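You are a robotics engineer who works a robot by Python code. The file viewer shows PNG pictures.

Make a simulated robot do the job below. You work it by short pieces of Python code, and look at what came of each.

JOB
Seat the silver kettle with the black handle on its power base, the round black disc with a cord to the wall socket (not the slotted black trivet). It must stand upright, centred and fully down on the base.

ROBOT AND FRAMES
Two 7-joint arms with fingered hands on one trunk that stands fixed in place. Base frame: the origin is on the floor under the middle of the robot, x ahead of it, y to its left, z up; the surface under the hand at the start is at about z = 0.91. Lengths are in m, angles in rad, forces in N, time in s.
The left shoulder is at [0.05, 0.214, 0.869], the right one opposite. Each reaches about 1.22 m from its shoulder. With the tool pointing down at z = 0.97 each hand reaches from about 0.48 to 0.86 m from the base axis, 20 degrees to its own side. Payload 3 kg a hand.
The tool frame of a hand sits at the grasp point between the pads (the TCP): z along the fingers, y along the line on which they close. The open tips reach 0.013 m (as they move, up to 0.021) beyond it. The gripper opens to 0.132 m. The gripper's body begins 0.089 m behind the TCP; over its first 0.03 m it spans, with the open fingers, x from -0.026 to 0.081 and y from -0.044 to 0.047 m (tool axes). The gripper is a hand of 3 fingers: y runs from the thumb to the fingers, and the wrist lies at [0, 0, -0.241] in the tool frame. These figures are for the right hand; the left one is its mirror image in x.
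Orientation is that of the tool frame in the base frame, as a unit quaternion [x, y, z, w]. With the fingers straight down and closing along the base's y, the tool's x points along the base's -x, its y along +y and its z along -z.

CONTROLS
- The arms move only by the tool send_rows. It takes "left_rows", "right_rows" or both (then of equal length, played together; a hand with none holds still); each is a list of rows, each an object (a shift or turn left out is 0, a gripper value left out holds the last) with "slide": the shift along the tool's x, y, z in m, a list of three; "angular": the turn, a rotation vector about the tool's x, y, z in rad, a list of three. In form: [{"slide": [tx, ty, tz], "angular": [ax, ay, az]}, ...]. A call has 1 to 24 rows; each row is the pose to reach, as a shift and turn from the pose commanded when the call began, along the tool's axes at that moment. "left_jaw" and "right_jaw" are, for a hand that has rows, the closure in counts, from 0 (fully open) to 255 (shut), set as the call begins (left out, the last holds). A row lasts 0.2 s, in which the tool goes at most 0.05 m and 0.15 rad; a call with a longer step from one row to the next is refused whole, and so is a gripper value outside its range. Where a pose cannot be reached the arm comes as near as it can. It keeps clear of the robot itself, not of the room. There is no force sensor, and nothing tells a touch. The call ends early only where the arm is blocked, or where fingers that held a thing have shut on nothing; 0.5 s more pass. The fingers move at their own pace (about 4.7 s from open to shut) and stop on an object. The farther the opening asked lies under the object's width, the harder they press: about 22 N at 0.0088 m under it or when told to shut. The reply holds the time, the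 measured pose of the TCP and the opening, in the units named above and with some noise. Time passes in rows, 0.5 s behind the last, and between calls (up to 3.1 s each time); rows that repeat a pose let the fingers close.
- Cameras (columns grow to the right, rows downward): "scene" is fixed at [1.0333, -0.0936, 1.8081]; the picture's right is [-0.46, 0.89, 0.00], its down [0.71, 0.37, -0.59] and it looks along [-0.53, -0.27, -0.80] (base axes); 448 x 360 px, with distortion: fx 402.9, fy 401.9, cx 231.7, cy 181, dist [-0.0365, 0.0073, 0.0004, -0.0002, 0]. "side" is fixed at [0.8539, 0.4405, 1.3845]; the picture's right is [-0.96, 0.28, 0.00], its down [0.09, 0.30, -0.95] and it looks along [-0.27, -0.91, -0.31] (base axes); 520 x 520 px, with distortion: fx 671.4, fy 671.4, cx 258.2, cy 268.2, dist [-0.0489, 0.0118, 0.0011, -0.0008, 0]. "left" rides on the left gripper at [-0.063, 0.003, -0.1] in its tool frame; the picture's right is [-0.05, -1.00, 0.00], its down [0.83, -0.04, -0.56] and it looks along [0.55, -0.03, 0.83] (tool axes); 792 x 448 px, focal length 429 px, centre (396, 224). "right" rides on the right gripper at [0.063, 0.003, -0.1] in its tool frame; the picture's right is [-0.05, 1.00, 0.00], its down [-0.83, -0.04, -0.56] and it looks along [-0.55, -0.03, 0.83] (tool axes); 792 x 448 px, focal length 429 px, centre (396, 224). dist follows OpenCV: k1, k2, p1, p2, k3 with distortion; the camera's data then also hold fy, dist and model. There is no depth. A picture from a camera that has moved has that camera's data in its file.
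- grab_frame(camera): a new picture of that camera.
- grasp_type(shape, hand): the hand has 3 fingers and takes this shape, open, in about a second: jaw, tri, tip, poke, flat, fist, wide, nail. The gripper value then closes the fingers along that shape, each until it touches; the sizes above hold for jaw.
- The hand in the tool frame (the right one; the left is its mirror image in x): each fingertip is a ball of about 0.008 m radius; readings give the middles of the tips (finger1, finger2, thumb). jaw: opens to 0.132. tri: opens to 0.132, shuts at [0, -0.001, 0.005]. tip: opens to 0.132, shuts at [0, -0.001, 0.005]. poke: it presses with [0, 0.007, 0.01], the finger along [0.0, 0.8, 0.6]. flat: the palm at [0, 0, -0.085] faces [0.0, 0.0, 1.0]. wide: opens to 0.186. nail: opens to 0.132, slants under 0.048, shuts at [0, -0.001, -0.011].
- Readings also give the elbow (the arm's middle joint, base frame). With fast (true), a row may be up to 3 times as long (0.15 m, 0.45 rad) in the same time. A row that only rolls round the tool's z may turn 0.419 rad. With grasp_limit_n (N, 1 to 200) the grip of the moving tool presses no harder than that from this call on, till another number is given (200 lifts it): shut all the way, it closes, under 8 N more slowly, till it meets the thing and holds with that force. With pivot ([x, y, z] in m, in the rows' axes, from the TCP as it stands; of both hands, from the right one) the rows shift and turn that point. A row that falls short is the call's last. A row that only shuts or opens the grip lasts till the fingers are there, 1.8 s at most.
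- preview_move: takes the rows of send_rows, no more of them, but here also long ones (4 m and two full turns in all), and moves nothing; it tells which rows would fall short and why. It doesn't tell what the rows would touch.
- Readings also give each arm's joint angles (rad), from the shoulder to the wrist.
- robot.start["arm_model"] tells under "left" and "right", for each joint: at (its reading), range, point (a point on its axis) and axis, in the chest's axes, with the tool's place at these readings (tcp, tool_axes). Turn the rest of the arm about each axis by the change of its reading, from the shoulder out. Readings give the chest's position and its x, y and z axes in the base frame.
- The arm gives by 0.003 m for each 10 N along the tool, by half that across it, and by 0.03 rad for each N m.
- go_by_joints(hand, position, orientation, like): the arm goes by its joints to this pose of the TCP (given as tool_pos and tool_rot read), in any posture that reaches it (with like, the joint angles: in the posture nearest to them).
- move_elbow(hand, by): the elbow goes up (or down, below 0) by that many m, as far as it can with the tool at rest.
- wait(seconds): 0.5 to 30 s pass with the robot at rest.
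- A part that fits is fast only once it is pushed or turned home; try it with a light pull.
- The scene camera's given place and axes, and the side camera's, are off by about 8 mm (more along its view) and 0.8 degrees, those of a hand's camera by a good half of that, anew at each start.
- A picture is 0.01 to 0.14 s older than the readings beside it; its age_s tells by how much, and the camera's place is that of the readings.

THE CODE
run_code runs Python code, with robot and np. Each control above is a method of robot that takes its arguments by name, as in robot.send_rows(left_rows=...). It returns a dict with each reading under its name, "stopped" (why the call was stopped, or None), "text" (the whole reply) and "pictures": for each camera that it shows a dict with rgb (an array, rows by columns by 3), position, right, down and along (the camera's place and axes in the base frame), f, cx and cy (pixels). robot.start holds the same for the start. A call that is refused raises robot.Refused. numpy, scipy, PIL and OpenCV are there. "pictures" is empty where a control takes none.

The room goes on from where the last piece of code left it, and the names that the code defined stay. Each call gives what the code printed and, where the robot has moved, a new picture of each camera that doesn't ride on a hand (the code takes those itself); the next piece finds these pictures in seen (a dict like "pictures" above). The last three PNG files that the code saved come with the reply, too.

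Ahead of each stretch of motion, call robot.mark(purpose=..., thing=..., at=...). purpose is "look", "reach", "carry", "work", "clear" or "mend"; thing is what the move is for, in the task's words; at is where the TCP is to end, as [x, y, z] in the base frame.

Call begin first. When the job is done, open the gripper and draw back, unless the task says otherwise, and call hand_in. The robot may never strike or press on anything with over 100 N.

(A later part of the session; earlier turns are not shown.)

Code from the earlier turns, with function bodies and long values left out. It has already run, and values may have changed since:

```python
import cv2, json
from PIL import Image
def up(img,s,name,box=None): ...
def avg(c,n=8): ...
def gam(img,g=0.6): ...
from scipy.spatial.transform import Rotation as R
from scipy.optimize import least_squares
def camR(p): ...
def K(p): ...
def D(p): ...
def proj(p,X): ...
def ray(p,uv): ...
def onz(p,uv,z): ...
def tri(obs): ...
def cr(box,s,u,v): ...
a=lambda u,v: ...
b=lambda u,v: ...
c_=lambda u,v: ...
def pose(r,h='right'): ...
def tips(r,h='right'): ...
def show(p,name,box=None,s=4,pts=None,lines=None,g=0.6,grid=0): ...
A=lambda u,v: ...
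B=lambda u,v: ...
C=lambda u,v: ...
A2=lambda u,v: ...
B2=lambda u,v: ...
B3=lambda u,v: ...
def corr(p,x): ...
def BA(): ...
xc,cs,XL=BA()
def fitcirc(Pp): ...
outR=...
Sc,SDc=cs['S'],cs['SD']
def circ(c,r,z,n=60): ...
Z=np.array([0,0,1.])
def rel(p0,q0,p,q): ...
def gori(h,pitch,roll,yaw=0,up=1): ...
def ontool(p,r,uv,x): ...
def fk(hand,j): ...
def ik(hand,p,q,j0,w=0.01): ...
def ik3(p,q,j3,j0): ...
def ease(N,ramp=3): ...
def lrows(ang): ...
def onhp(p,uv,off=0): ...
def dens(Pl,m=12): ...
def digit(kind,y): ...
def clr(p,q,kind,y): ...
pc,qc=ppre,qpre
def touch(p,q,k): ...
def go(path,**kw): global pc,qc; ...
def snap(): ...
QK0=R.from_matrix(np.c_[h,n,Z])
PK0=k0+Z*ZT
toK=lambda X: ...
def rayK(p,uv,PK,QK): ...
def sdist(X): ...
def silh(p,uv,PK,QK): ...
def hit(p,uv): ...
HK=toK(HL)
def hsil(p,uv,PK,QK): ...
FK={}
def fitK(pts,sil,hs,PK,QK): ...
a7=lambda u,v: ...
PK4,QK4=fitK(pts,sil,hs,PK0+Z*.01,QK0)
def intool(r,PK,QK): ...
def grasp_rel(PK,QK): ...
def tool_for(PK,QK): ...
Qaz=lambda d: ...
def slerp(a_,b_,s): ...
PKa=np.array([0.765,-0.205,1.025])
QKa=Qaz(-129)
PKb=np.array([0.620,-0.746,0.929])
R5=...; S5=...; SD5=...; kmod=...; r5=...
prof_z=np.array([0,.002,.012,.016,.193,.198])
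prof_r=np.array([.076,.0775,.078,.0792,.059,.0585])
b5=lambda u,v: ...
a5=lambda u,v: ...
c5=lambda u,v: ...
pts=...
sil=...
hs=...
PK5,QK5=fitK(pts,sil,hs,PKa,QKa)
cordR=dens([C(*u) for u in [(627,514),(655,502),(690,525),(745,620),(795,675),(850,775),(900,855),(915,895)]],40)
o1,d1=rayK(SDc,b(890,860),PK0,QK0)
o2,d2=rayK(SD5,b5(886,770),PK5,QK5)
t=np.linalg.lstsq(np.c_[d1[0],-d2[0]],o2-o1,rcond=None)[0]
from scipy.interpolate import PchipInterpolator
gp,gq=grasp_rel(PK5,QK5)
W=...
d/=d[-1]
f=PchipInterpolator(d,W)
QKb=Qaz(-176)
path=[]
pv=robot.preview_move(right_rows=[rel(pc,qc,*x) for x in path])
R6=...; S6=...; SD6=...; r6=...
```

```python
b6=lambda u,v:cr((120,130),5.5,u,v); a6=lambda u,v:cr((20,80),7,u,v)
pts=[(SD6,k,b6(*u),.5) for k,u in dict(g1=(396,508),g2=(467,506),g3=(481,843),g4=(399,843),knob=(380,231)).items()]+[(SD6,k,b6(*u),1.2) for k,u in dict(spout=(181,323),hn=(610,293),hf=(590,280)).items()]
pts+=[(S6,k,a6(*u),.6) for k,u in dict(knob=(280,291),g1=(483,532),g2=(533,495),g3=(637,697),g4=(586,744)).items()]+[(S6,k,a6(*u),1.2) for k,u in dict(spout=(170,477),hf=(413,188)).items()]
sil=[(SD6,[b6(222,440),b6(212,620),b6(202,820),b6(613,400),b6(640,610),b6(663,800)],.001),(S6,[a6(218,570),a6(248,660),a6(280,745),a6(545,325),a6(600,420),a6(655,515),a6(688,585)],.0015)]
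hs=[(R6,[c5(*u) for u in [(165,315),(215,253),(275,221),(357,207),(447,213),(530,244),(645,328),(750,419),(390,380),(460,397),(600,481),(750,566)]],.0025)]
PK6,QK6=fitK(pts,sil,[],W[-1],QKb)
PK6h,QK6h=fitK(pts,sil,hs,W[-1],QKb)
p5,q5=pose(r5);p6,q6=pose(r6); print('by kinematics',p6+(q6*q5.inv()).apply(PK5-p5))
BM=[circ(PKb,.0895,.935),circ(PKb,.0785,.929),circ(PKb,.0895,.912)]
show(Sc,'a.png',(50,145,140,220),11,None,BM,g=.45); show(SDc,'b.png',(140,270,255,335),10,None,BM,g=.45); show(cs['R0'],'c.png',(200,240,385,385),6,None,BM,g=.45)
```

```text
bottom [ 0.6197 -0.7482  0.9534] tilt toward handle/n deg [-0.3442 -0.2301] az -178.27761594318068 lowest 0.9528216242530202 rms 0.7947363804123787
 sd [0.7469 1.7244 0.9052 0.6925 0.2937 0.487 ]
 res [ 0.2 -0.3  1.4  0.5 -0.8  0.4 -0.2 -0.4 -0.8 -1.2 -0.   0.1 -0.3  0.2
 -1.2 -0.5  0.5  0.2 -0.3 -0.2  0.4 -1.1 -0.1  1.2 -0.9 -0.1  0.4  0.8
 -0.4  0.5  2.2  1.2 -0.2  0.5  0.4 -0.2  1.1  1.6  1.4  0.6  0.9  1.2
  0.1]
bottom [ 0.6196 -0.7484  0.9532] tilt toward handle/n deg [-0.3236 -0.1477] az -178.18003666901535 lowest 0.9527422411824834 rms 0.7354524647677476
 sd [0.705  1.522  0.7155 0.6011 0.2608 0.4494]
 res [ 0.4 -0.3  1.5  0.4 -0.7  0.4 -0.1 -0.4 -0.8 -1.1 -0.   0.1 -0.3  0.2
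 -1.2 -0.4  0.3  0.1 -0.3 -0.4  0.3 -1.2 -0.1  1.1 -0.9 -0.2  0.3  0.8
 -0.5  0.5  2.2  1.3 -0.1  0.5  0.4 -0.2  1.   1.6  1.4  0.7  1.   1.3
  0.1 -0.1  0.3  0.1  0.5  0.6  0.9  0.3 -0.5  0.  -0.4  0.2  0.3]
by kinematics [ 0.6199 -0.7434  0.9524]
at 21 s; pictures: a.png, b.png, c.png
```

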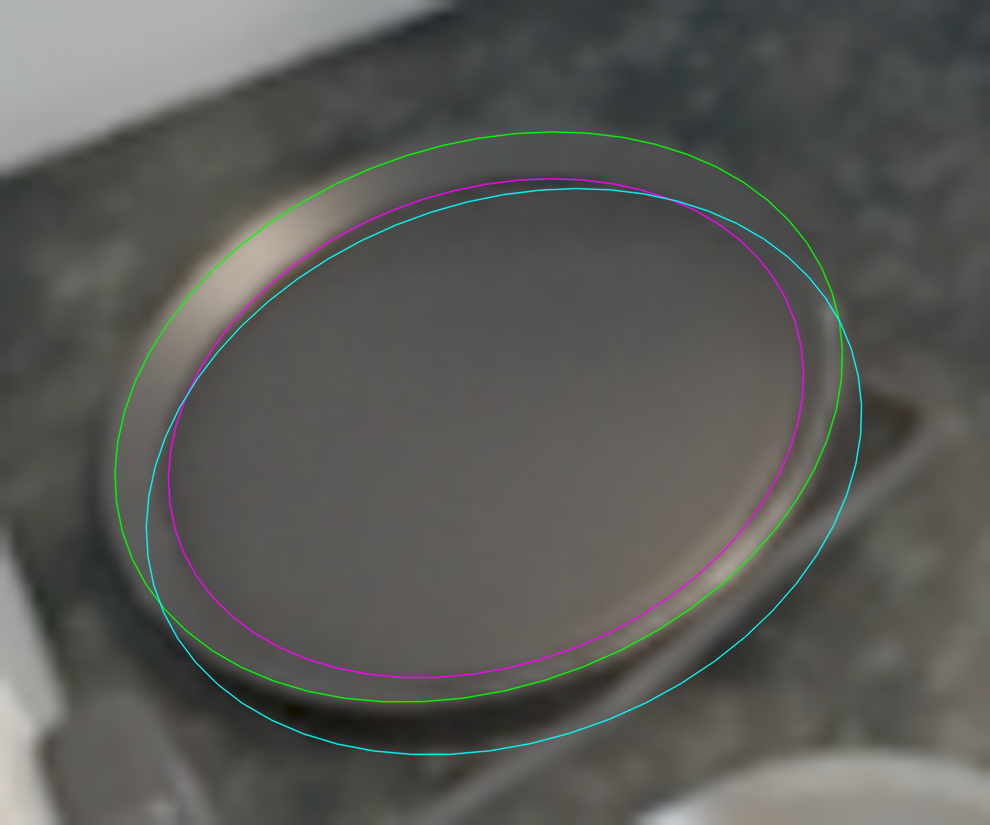

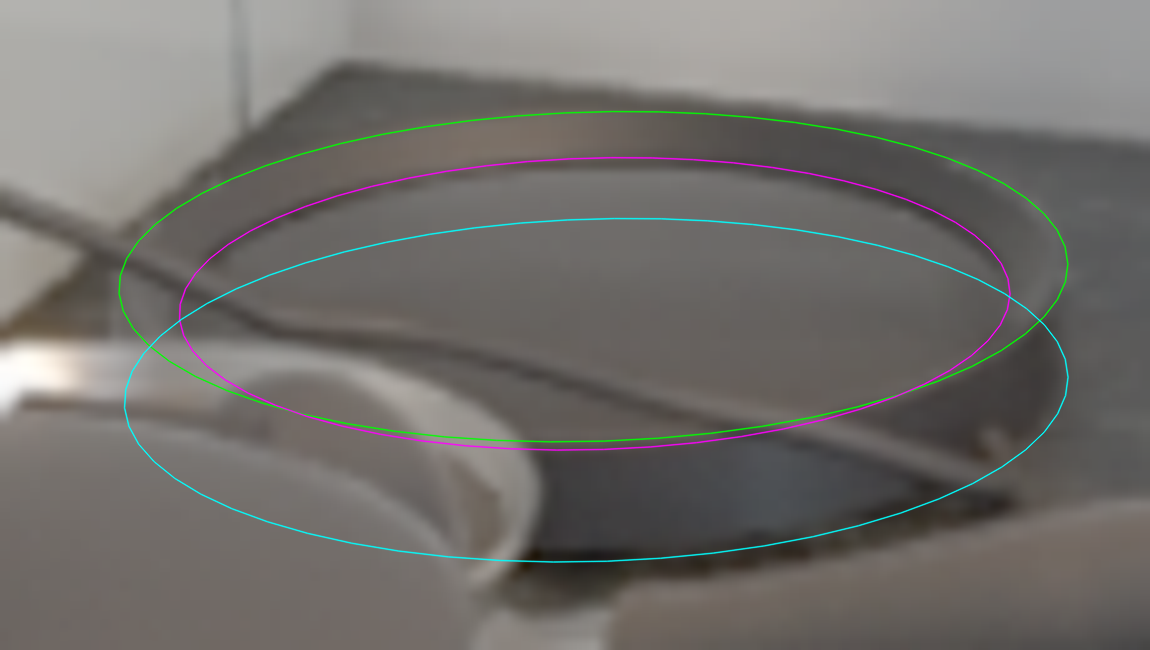

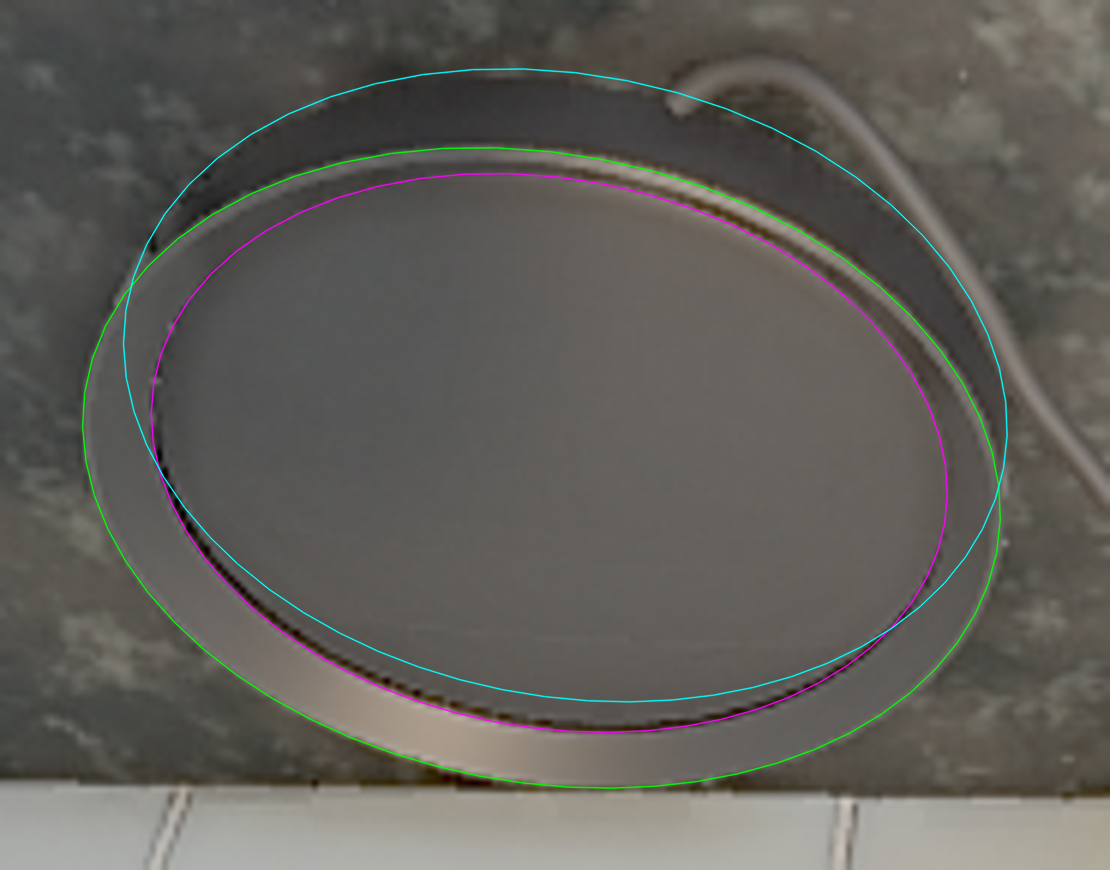

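```python
gp,gq=grasp_rel(PK6h,QK6h)
PKt=np.array([.6209,-.7472,.9255]); QKt=Qaz(-178.2)
path=[]
for s in [.08,.24,.44,.63,.78,.89,.96,1]:
    u=min(1,s/.6); path.append(tool_for(PK6h+(PKt-PK6h)*np.array([u,u,s]),slerp(QK6h,QKt,u)))
robot.mark(purpose='carry',thing='silver kettle onto its power base',at=path[-1][0].tolist())
r7=go(path)
R7,S7,SD7=snap()
PKs=np.array([.6209,-.7472,.9275]); BM=[circ(PKs,.09,.935)]
show(R7,'a.png',None,1.5,tips(r7),kmod(PKs,QKt)+BM)
show(S7,'b.png',(20,80,160,230),7,[PKs+QKt.apply(v) for v in FK.values()],g=.5)
show(SD7,'c.png',(120,130,330,340),5.5,[PKs+QKt.apply(v) for v in FK.values()],g=.5)
```

```text
stopped None t 23.5 pos [ 0.5069 -0.775   1.0628] err mm [-0.5441  0.9364  3.1268] rot err deg (base) [0.1987 0.0142 0.1633] 
open 0.0092 [[0.0123, -0.0049, 0.0006], [-0.0123, 0.0183, 0.0027], [-0.0003, -0.0099, 0.0033]] [0.735, 0.175, -0.41, 0.518, -1.799, 0.25, -0.967] [0.4016, -0.3142, 1.2424]
at 23 s; pictures: scene, side, a.png, b.png, c.png
```

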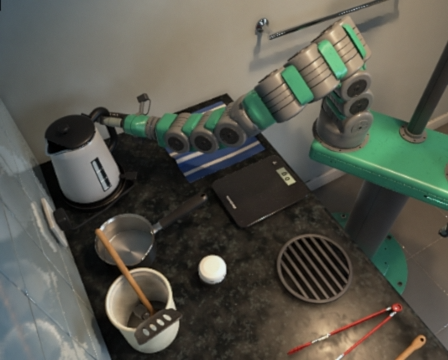

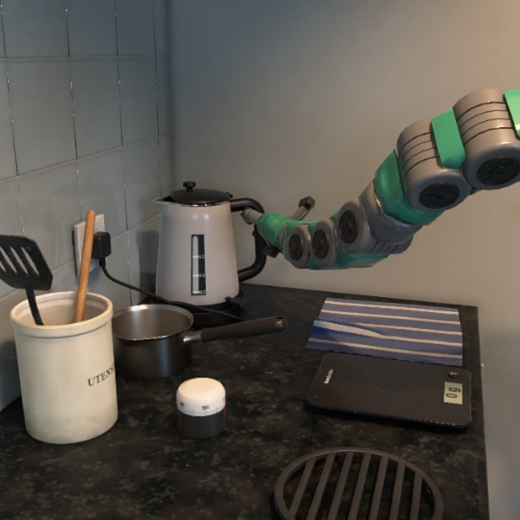

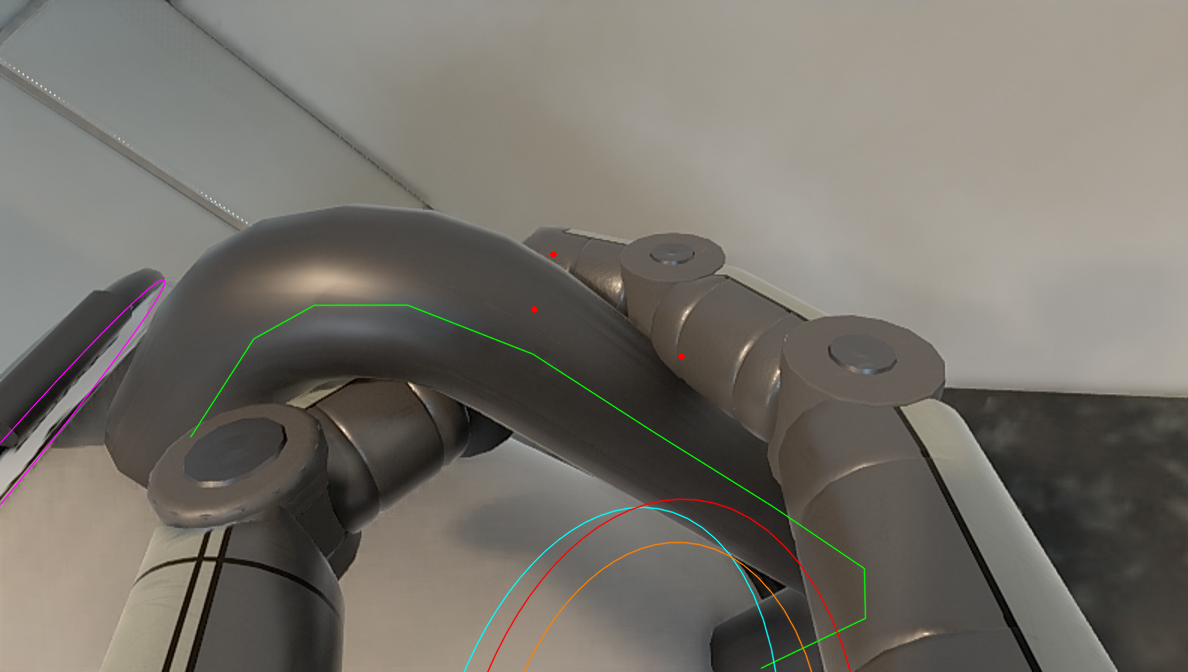

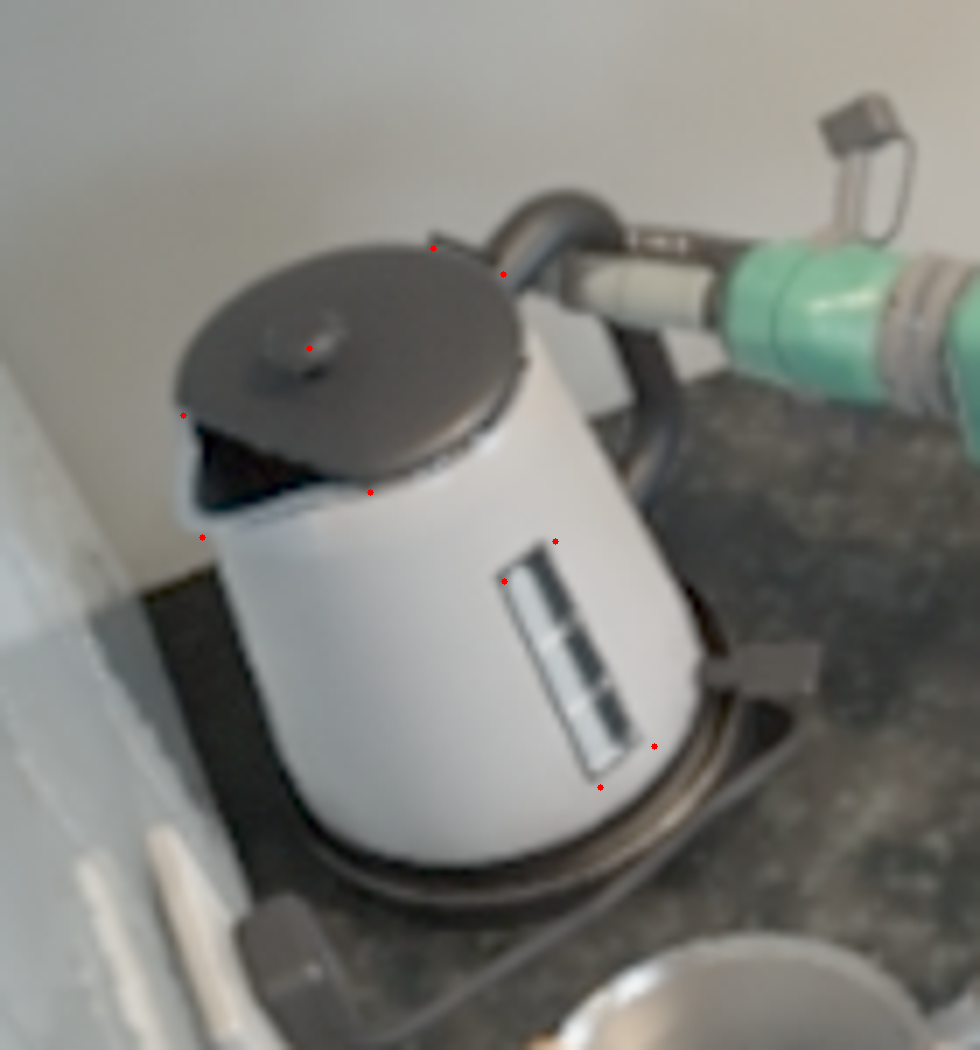

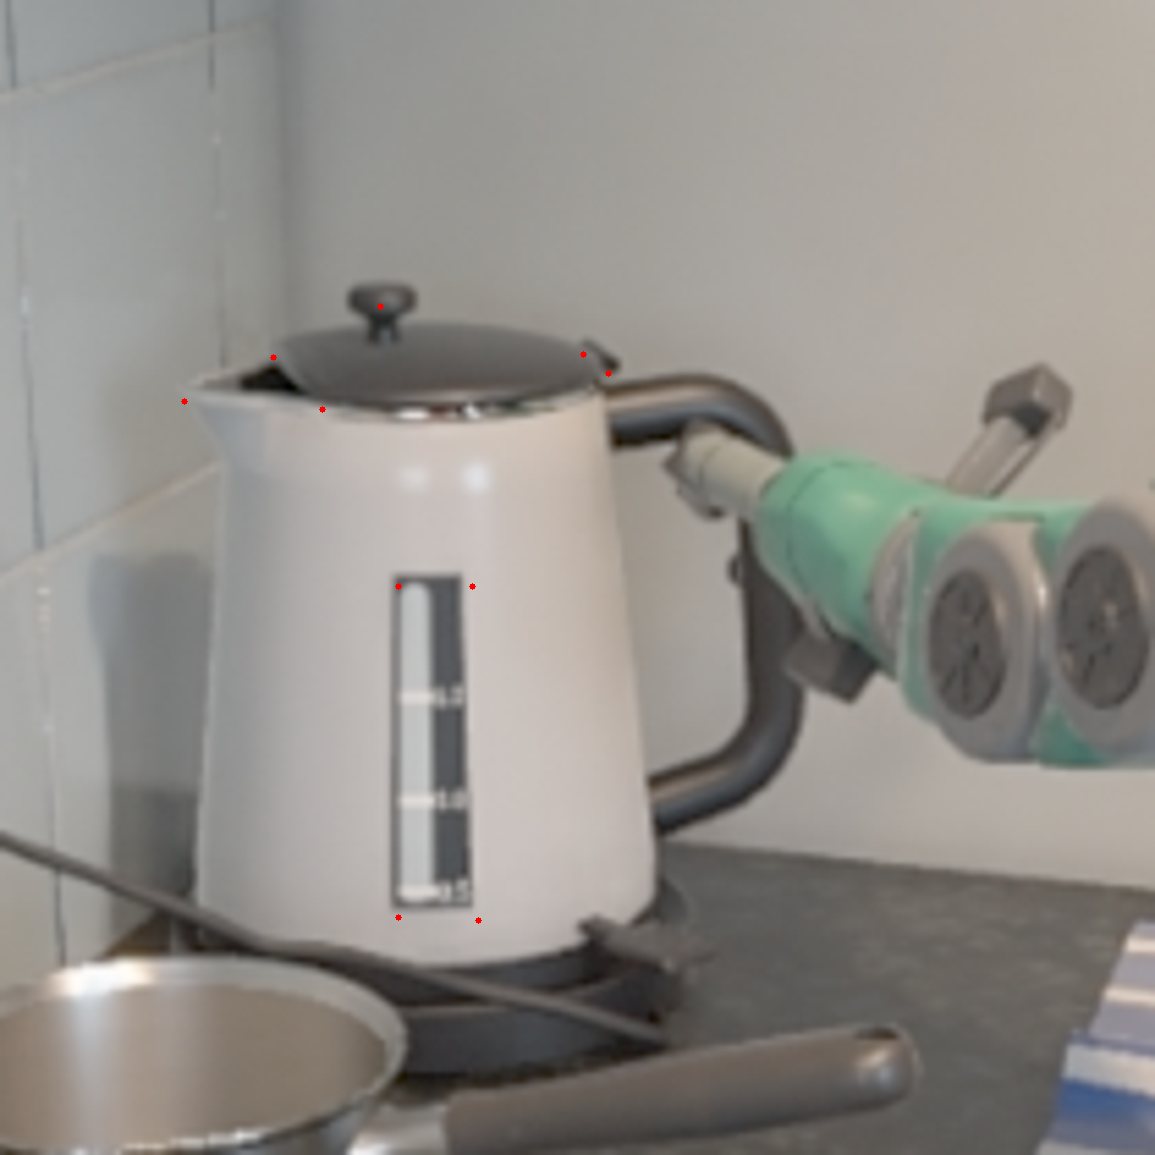

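```python
R7b,S7b,SD7b=snap(); print('hand cam shift since',(R7b['position']-R7['position'])*1e3)
pts=[(SD7,k,b6(*u),.5) for k,u in dict(g1=(392,575),g2=(462,574),g3=(473,909),g4=(392,908),knob=(382,298)).items()]+[(SD7,k,b6(*u),1.2) for k,u in dict(spout=(183,387),hn=(611,363),hf=(591,348)).items()]
pts+=[(S7,k,a6(*u),.6) for k,u in dict(knob=(305,337),g1=(495,574),g2=(544,539),g3=(643,737),g4=(592,782)).items()]+[(S7,k,a6(*u),1.2) for k,u in dict(spout=(190,520),hf=(433,237)).items()]
sil=[(SD7,[b6(220,520),b6(208,700),b6(197,880),b6(614,480),b6(637,690),b6(656,870)],.001),(S7,[a6(228,590),a6(260,700),a6(287,780),a6(560,375),a6(612,465),a6(665,555),a6(697,625)],.0015)]
PK7,QK7=fitK(pts,sil,[],PKs,QKt)
# base: joint fit of rim and floor circles
e1=lambda u,v:cr((50,145),11,u,v); e2=lambda u,v:cr((140,270),10,u,v); e3=lambda u,v:cr((200,240),6,u,v)
flo=[(cs['R0'],[e3(*u) for u in [(157,420),(180,510),(280,628),(420,697),(600,726),(760,702),(880,637),(930,578),(172,327)]],.0005),(SDc,[e2(*u) for u in [(225,258),(300,217),(450,178),(620,165),(780,177),(900,204),(970,240)]],.002),(Sc,[e1(*u) for u in [(300,265),(420,208),(550,187),(660,202),(230,330),(175,450)]],.0015)]
rim=[(cs['R0'],outR,.0005),(SDc,[e2(*u) for u in [(110,290),(1062,262),(620,110),(400,130),(850,132),(600,447),(720,437),(940,385)]],.002),(Sc,[e1(*u) for u in [(108,470),(270,205),(400,706),(600,660),(760,545),(842,350)]],.0015)]
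def rb(x):
    r=[]
    for grp,z,rad in((flo,x[2],x[3]),(rim,x[4],x[5])):
        for p,uv,s in grp: r+=list((np.linalg.norm(onz(p,uv,z)[:,:2]-x[:2],axis=1)-rad)/s)
    return r
sb=least_squares(rb,[.62,-.746,.928,.078,.935,.09]); print(sb.x,np.round(sb.fun,1))
show(S7b,'a.png',(50,145,140,220),11,None,None,g=.4); show(SD7b,'b.png',(140,270,255,335),10,None,None,g=.4)
show(SD7b,'c.png',(120,130,330,340),5.5,[PK7+QK7.apply(v) for v in FK.values()],g=.5)
```

```text
hand cam shift since [0. 0. 0.]
bottom [ 0.6221 -0.75    0.931 ] tilt toward handle/n deg [ 0.4383 -0.4593] az -178.89705908316753 lowest 0.9301830620341693 rms 0.9733643989361298
 sd [0.7643 1.8363 0.9361 0.7162 0.3022 0.5343]
 res [ 0.7 -0.1  2.   0.6 -1.   0.1 -0.5 -0.8 -0.5 -1.2  0.   0.  -0.4  0.1
 -1.1 -0.5 -0.4  0.3 -0.   0.2  0.7 -0.9  0.   1.3 -0.7  0.2  0.4  0.7
 -0.4  0.4  2.6  1.4 -0.1  0.7  0.2 -0.4  1.1  2.2  2.3  0.3  0.9  1.8
  0.7]
[ 0.6205 -0.7462  0.9271  0.0788  0.9344  0.0897] [-1.2 -0.1  2.   0.5 -0.9 -1.1  0.3  1.5  0.  -0.8 -0.4  0.   0.1 -0.1
  0.4  0.2 -0.  -0.8 -0.9 -0.4 -0.1 -0.7 -0.7  0.9  0.2  0.7 -0.1 -0.5
 -1.5 -0.1  1.2  0.9 -0.8 -0.8 -0.5 -0.2  0.1  0.7 -0.9 -0.9  0.4 -0.3
  1.   0.7  0.5  0.7  0.5  0.5  0.8  3.5  0.2 -0.4 -0.5  0.1]
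at 23 s; pictures: a.png, b.png, c.png
```

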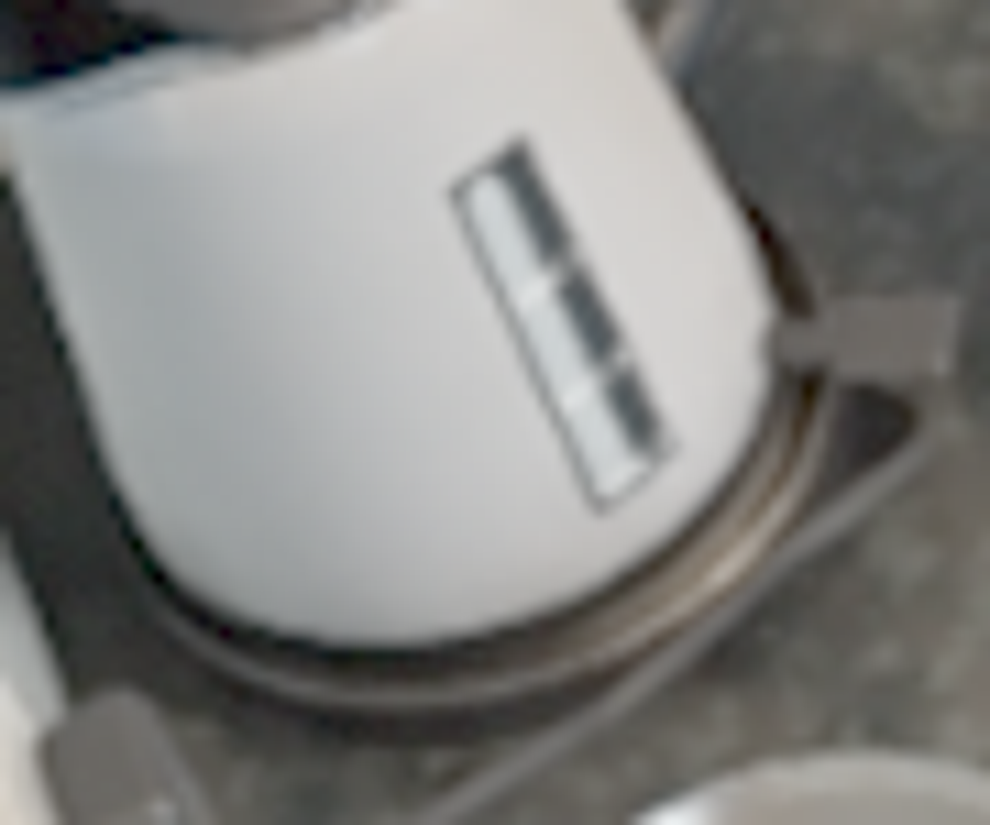

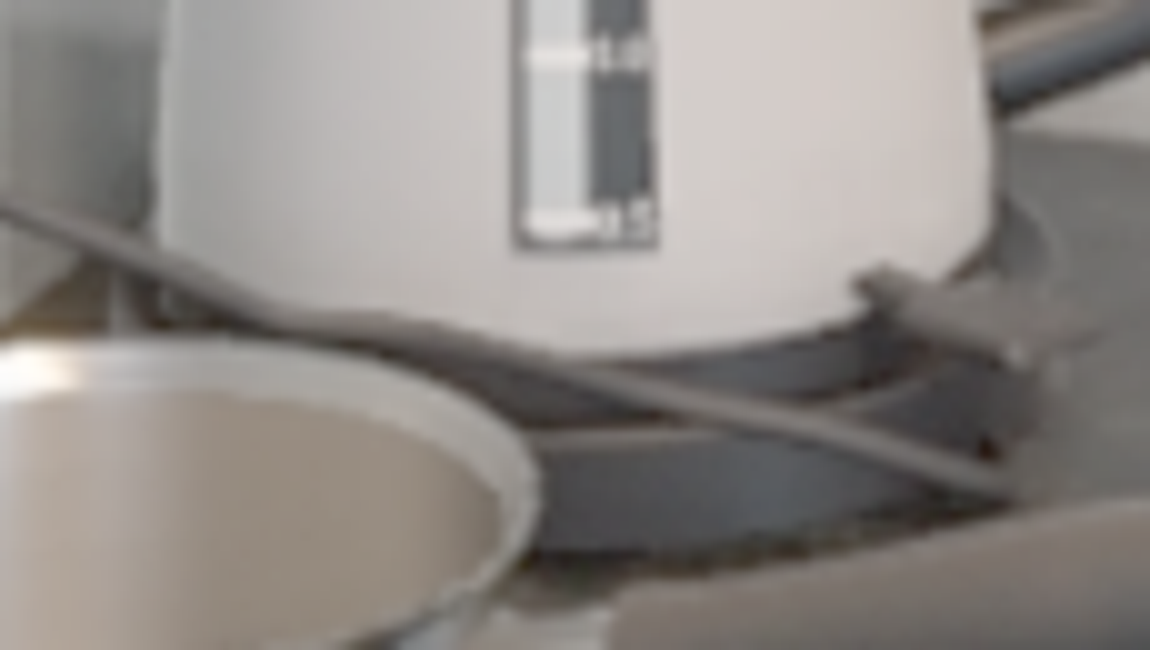

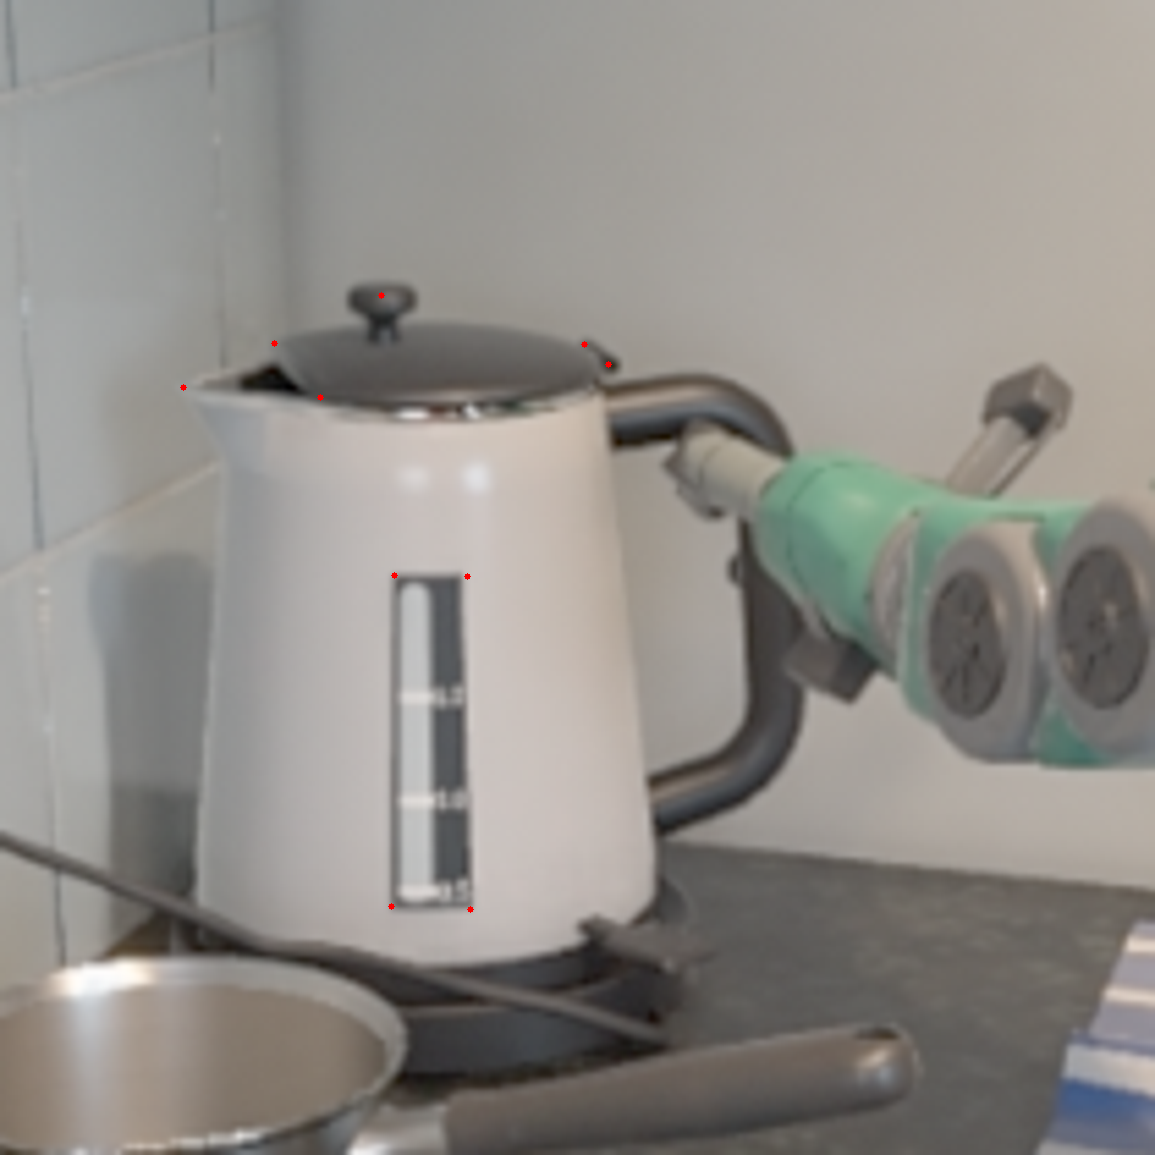

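```python
p_a=pc.copy(); dlt=np.array([-.0015,.0032,-.0025]); q_a=qc
robot.mark(purpose='carry',thing='silver kettle onto its power base',at=(pc+dlt).tolist())
r8=go([(p_a+dlt*np.array([min(1,1.5*s),min(1,1.5*s),s]),q_a) for s in (.33,.67,1)])
R8,S8,SD8=snap()
show(S8,'a.png',(50,145,140,220),11,None,None,g=.4); show(SD8,'b.png',(140,270,255,335),10,None,None,g=.4)
show(SD8,'c.png',(120,130,330,340),5.5,[PK7+QK7.apply(v) for v in FK.values()],g=.5)
def track(pa,pb,uvs,w=11):
    ga=cv2.cvtColor(gam(pa['f32']),cv2.COLOR_RGB2GRAY); gb=cv2.cvtColor(gam(pb['f32']),cv2.COLOR_RGB2GRAY)
    uv=np.array(uvs,np.float32).reshape(-1,1,2); o,s_,e=cv2.calcOpticalFlowPyrLK(ga,gb,uv,None,winSize=(w,w),maxLevel=1); return (o-uv).reshape(-1,2)
for pa,pb in((SD7,SD8),(S7,S8)):
    uv=proj(pa,[PK7+QK7.apply(FK[k]) for k in('g1','g2','g3','g4','knob','spout','hf')]); print(track(pa,pb,uv).round(2).tolist())
```

```text
stopped None t 24.4 pos [ 0.5045 -0.7726  1.0605] err mm [-1.4441  0.1364  3.3268] rot err deg (base) [ 0.3033 -0.3058  0.1248] 
open 0.0093 [[0.0119, -0.0063, -0.0001], [-0.0117, 0.0173, 0.0035], [-0.0003, -0.0099, 0.0033]] [0.726, 0.175, -0.41, 0.52, -1.799, 0.25, -0.953] [0.4009, -0.3092, 1.2422]
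[[-0.6899999976158142, -0.699999988079071], [-0.7300000190734863, -0.6200000047683716], [-1.8600000143051147, -0.4099999964237213], [-1.7799999713897705, -0.7699999809265137], [1.350000023841858, -0.7699999809265137], [1.100000023841858, -1.5099999904632568], [1.100000023841858, 0.009999999776482582]]
[[-0.949999988079071, -0.1599999964237213], [-0.8199999928474426, -0.2199999988079071], [-1.2200000286102295, 0.4000000059604645], [-1.409999966621399, 0.15000000596046448], [0.07000000029802322, -1.350000023841858], [-0.7300000190734863, -1.5299999713897705], [0.9800000190734863, -0.46000000834465027]]
at 24 s; pictures: scene, side, a.png, b.png, c.png
```

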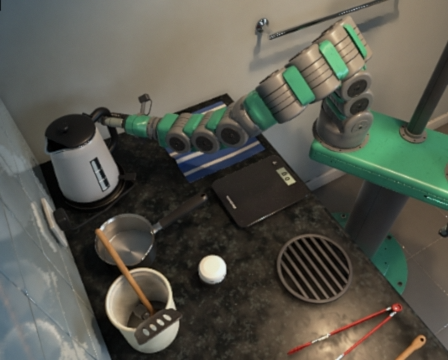

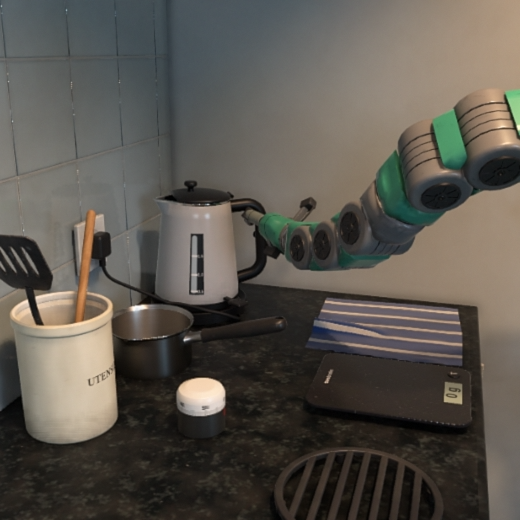

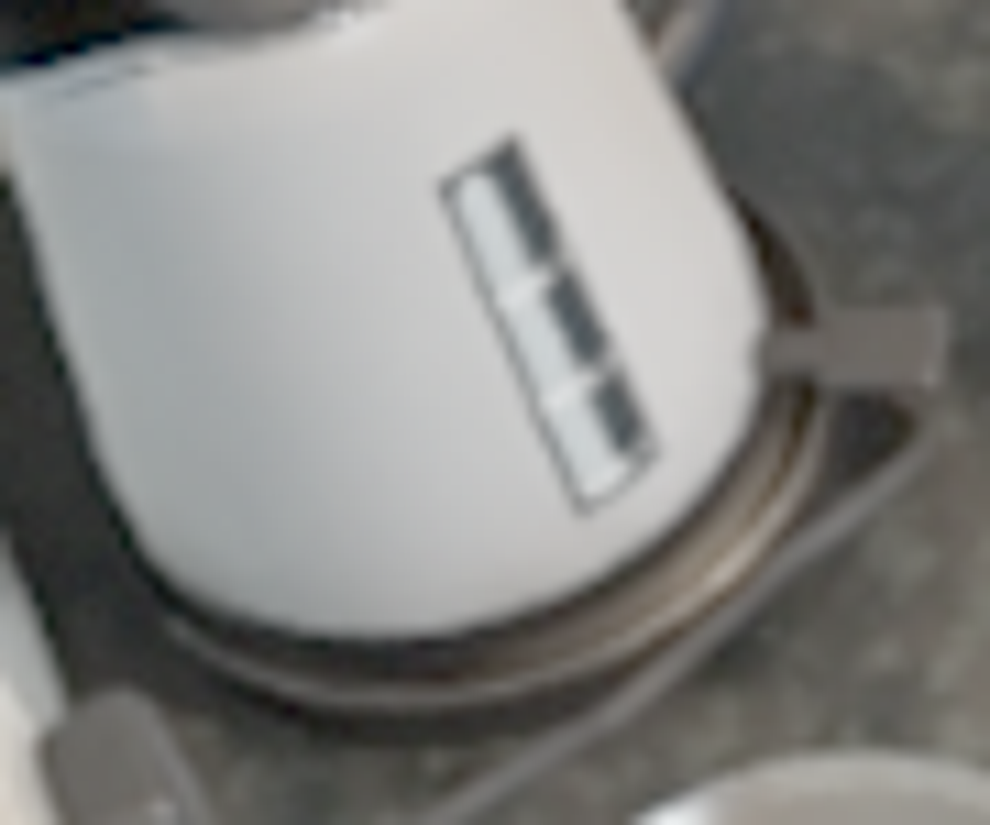

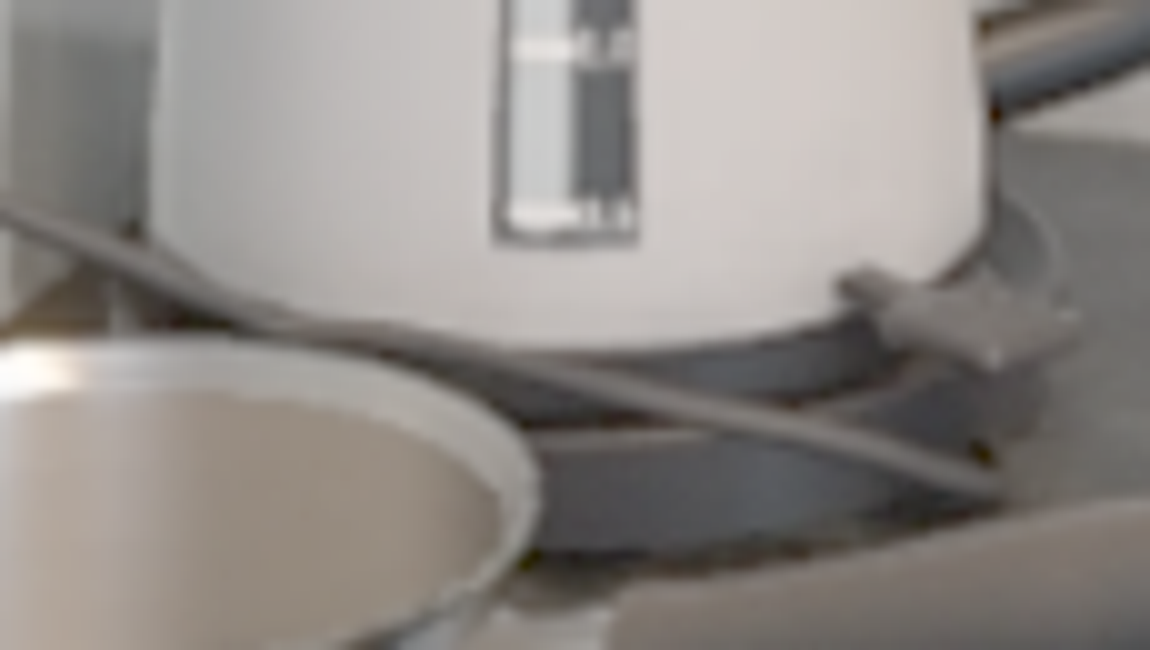

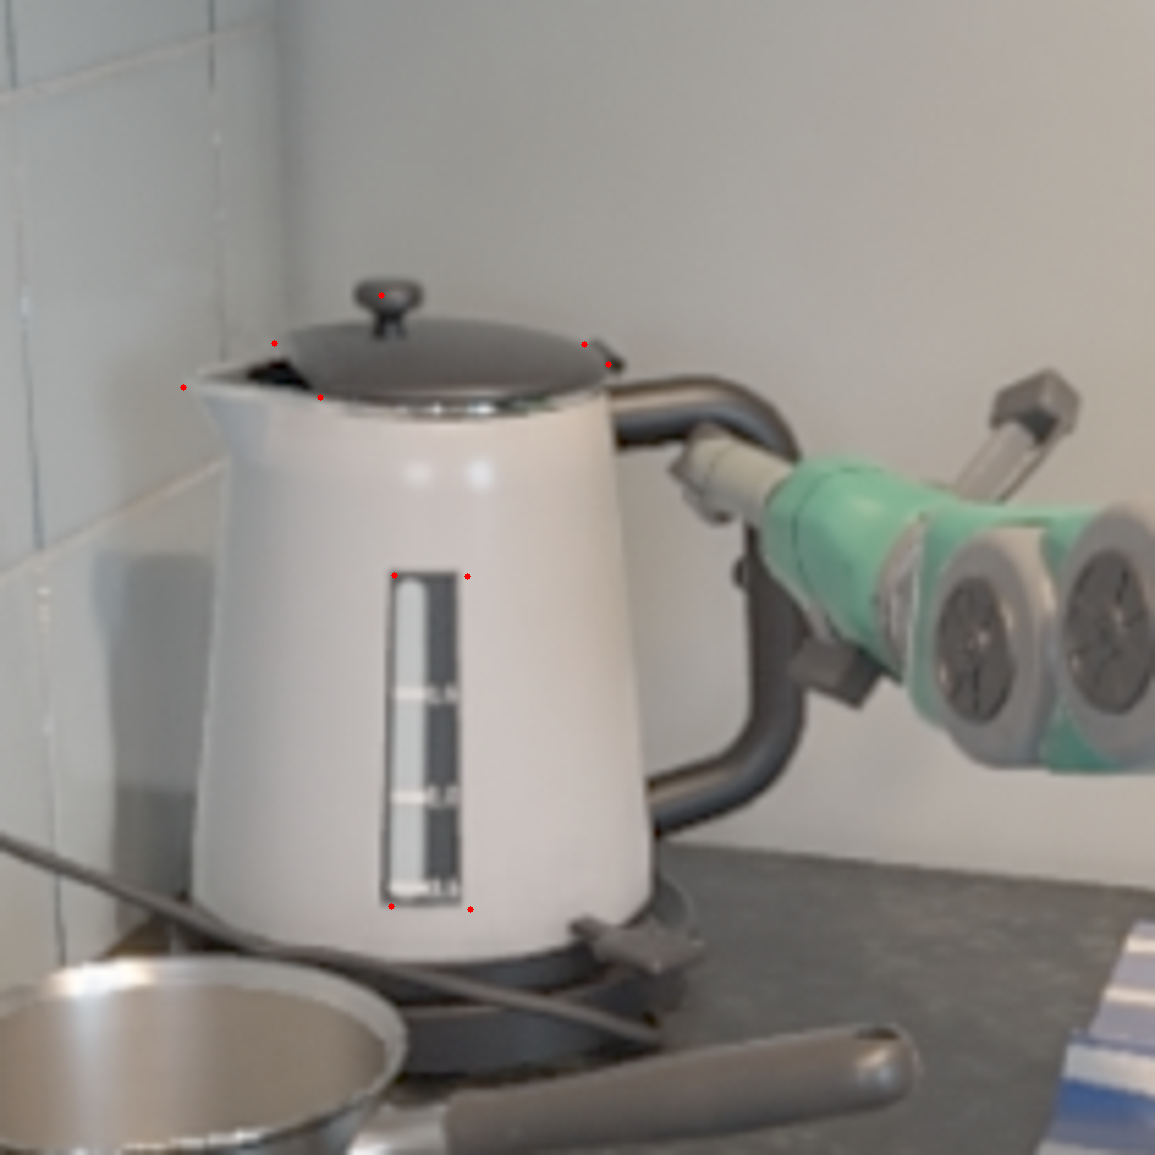

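```python
def edgepts(p,PK,QK):
    # silhouette points of the bright body and its lower bright/dark border, refined to sub-pixel
    from scipy.ndimage import map_coordinates, gaussian_filter
    g=gaussian_filter(p['f32'].mean(2),.5); o=QK.inv().apply(p['position']-PK); a0=np.arctan2(o[1],o[0]); out={'sil':[],'band':[]}
    def refine(X,Xo):
        u=proj(p,PK+QK.apply(X))[0]; d=proj(p,PK+QK.apply(Xo))[0]-u; d/=np.linalg.norm(d); t=np.linspace(-3,3,121)
        v=map_coordinates(g,[(u[1]+t*d[1]),(u[0]+t*d[0])],order=3); gr=-np.gradient(v,t); i=gr.argmax(); return u+t[i]*d,gr[i],t[i]
    for sg in(1,-1):
        for z in np.linspace(.025,.15,8):
            r=np.interp(z,prof_z,prof_r); A_=np.linspace(a0+sg*1.2,a0+sg*2.1,90); Xs=np.c_[r*np.cos(A_),r*np.sin(A_),np.full(90,z)]; Ns=np.c_[np.cos(A_),np.sin(A_),np.full(90,.114)]
            i=np.abs(((o-Xs)*Ns).sum(1)).argmin(); uv,s,t=refine(Xs[i],Xs[i]+.002*Ns[i])
            if s>6 and abs(t)<2.8: out['sil'].append(uv)
    for da in np.linspace(-1,1,13):
        e=np.array([np.cos(a0+da),np.sin(a0+da),0]); X=e*.078+Z*.014; uv,s,t=refine(X,X-Z*.002)
        if s>12 and abs(t)<2.8: out['band'].append(uv)
    return out
def bandres(p,uv,PK,QK,rb,zb):
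    o,d=rayK(p,uv,PK,QK); X=o+d*((zb-o[2])/d[:,2])[:,None]; return (np.hypot(X[:,0],X[:,1])-rb)*np.abs(d[:,2])
keys=('g1','g2','g3','g4','knob','spout','hf')
def diff_fit(pairs,PK,QK):
    obs=[]
    for pa,pb in pairs:
        uv=proj(pa,[PK+QK.apply(FK[k]) for k in keys]); obs.append((pb,uv+track(pa,pb,uv)))
    def res(x):
        P_,Q_=PK+x[:3],R.from_rotvec(x[3:])*QK
        return np.concatenate([(proj(p,[P_+Q_.apply(FK[k]) for k in keys])-uv).ravel()/.15 for p,uv in obs])
    s=least_squares(res,np.zeros(6),x_scale=[.01]*3+[.1]*3,loss='soft_l1')
    print('d mm',s.x[:3]*1e3,'deg',np.degrees(s.x[3:]),'sd',np.sqrt(np.diag(np.linalg.pinv(s.jac.T@s.jac)))*np.r_[[1e3]*3,[57.3]*3],'rms',np.sqrt(np.mean(s.fun**2)))
    return PK+s.x[:3],R.from_rotvec(s.x[3:])*QK
PK8,QK8=diff_fit([(SD7,SD8),(S7,S8)],PK7,QK7); print(PK8,QK8.apply(Z))
print('base rim shift scene',track(Sc,S8,[e1(720,575),e1(915,420)],7),track(Sc,S7,[e1(720,575),e1(915,420)],7))
show(R8,'a.png',None,1.5,tips(r8),kmod(PK8,QK8)+BM)
def strip(ps,box,s,name,g=.4):
    ims=[np.array(Image.fromarray(gam(p['f32'],g)).crop(box).resize(((box[2]-box[0])*s,(box[3]-box[1])*s),Image.BICUBIC)) for p in ps]; Image.fromarray(np.vstack(ims)).save(name)
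strip([SDc,SD6,SD7,SD8],(140,285,260,328),8,'b.png'); strip([Sc,S7,S8],(50,170,140,218),9,'c.png')
```

```text
d mm [ 0.9916 -1.5721  0.8047] deg [-0.1355 -0.8795 -1.7907] sd [0.4285 0.4934 0.1983 0.1756 0.1191 0.2337] rms 0.850860266850072
[ 0.6231 -0.7516  0.9318] [-0.0229  0.0107  0.9997]
base rim shift scene [[-0.0059  0.0326]
 [ 0.6062  0.151 ]] [[ 0.1765 -0.0226]
 [ 0.955  -0.3956]]
at 24 s; pictures: a.png, b.png, c.png
```

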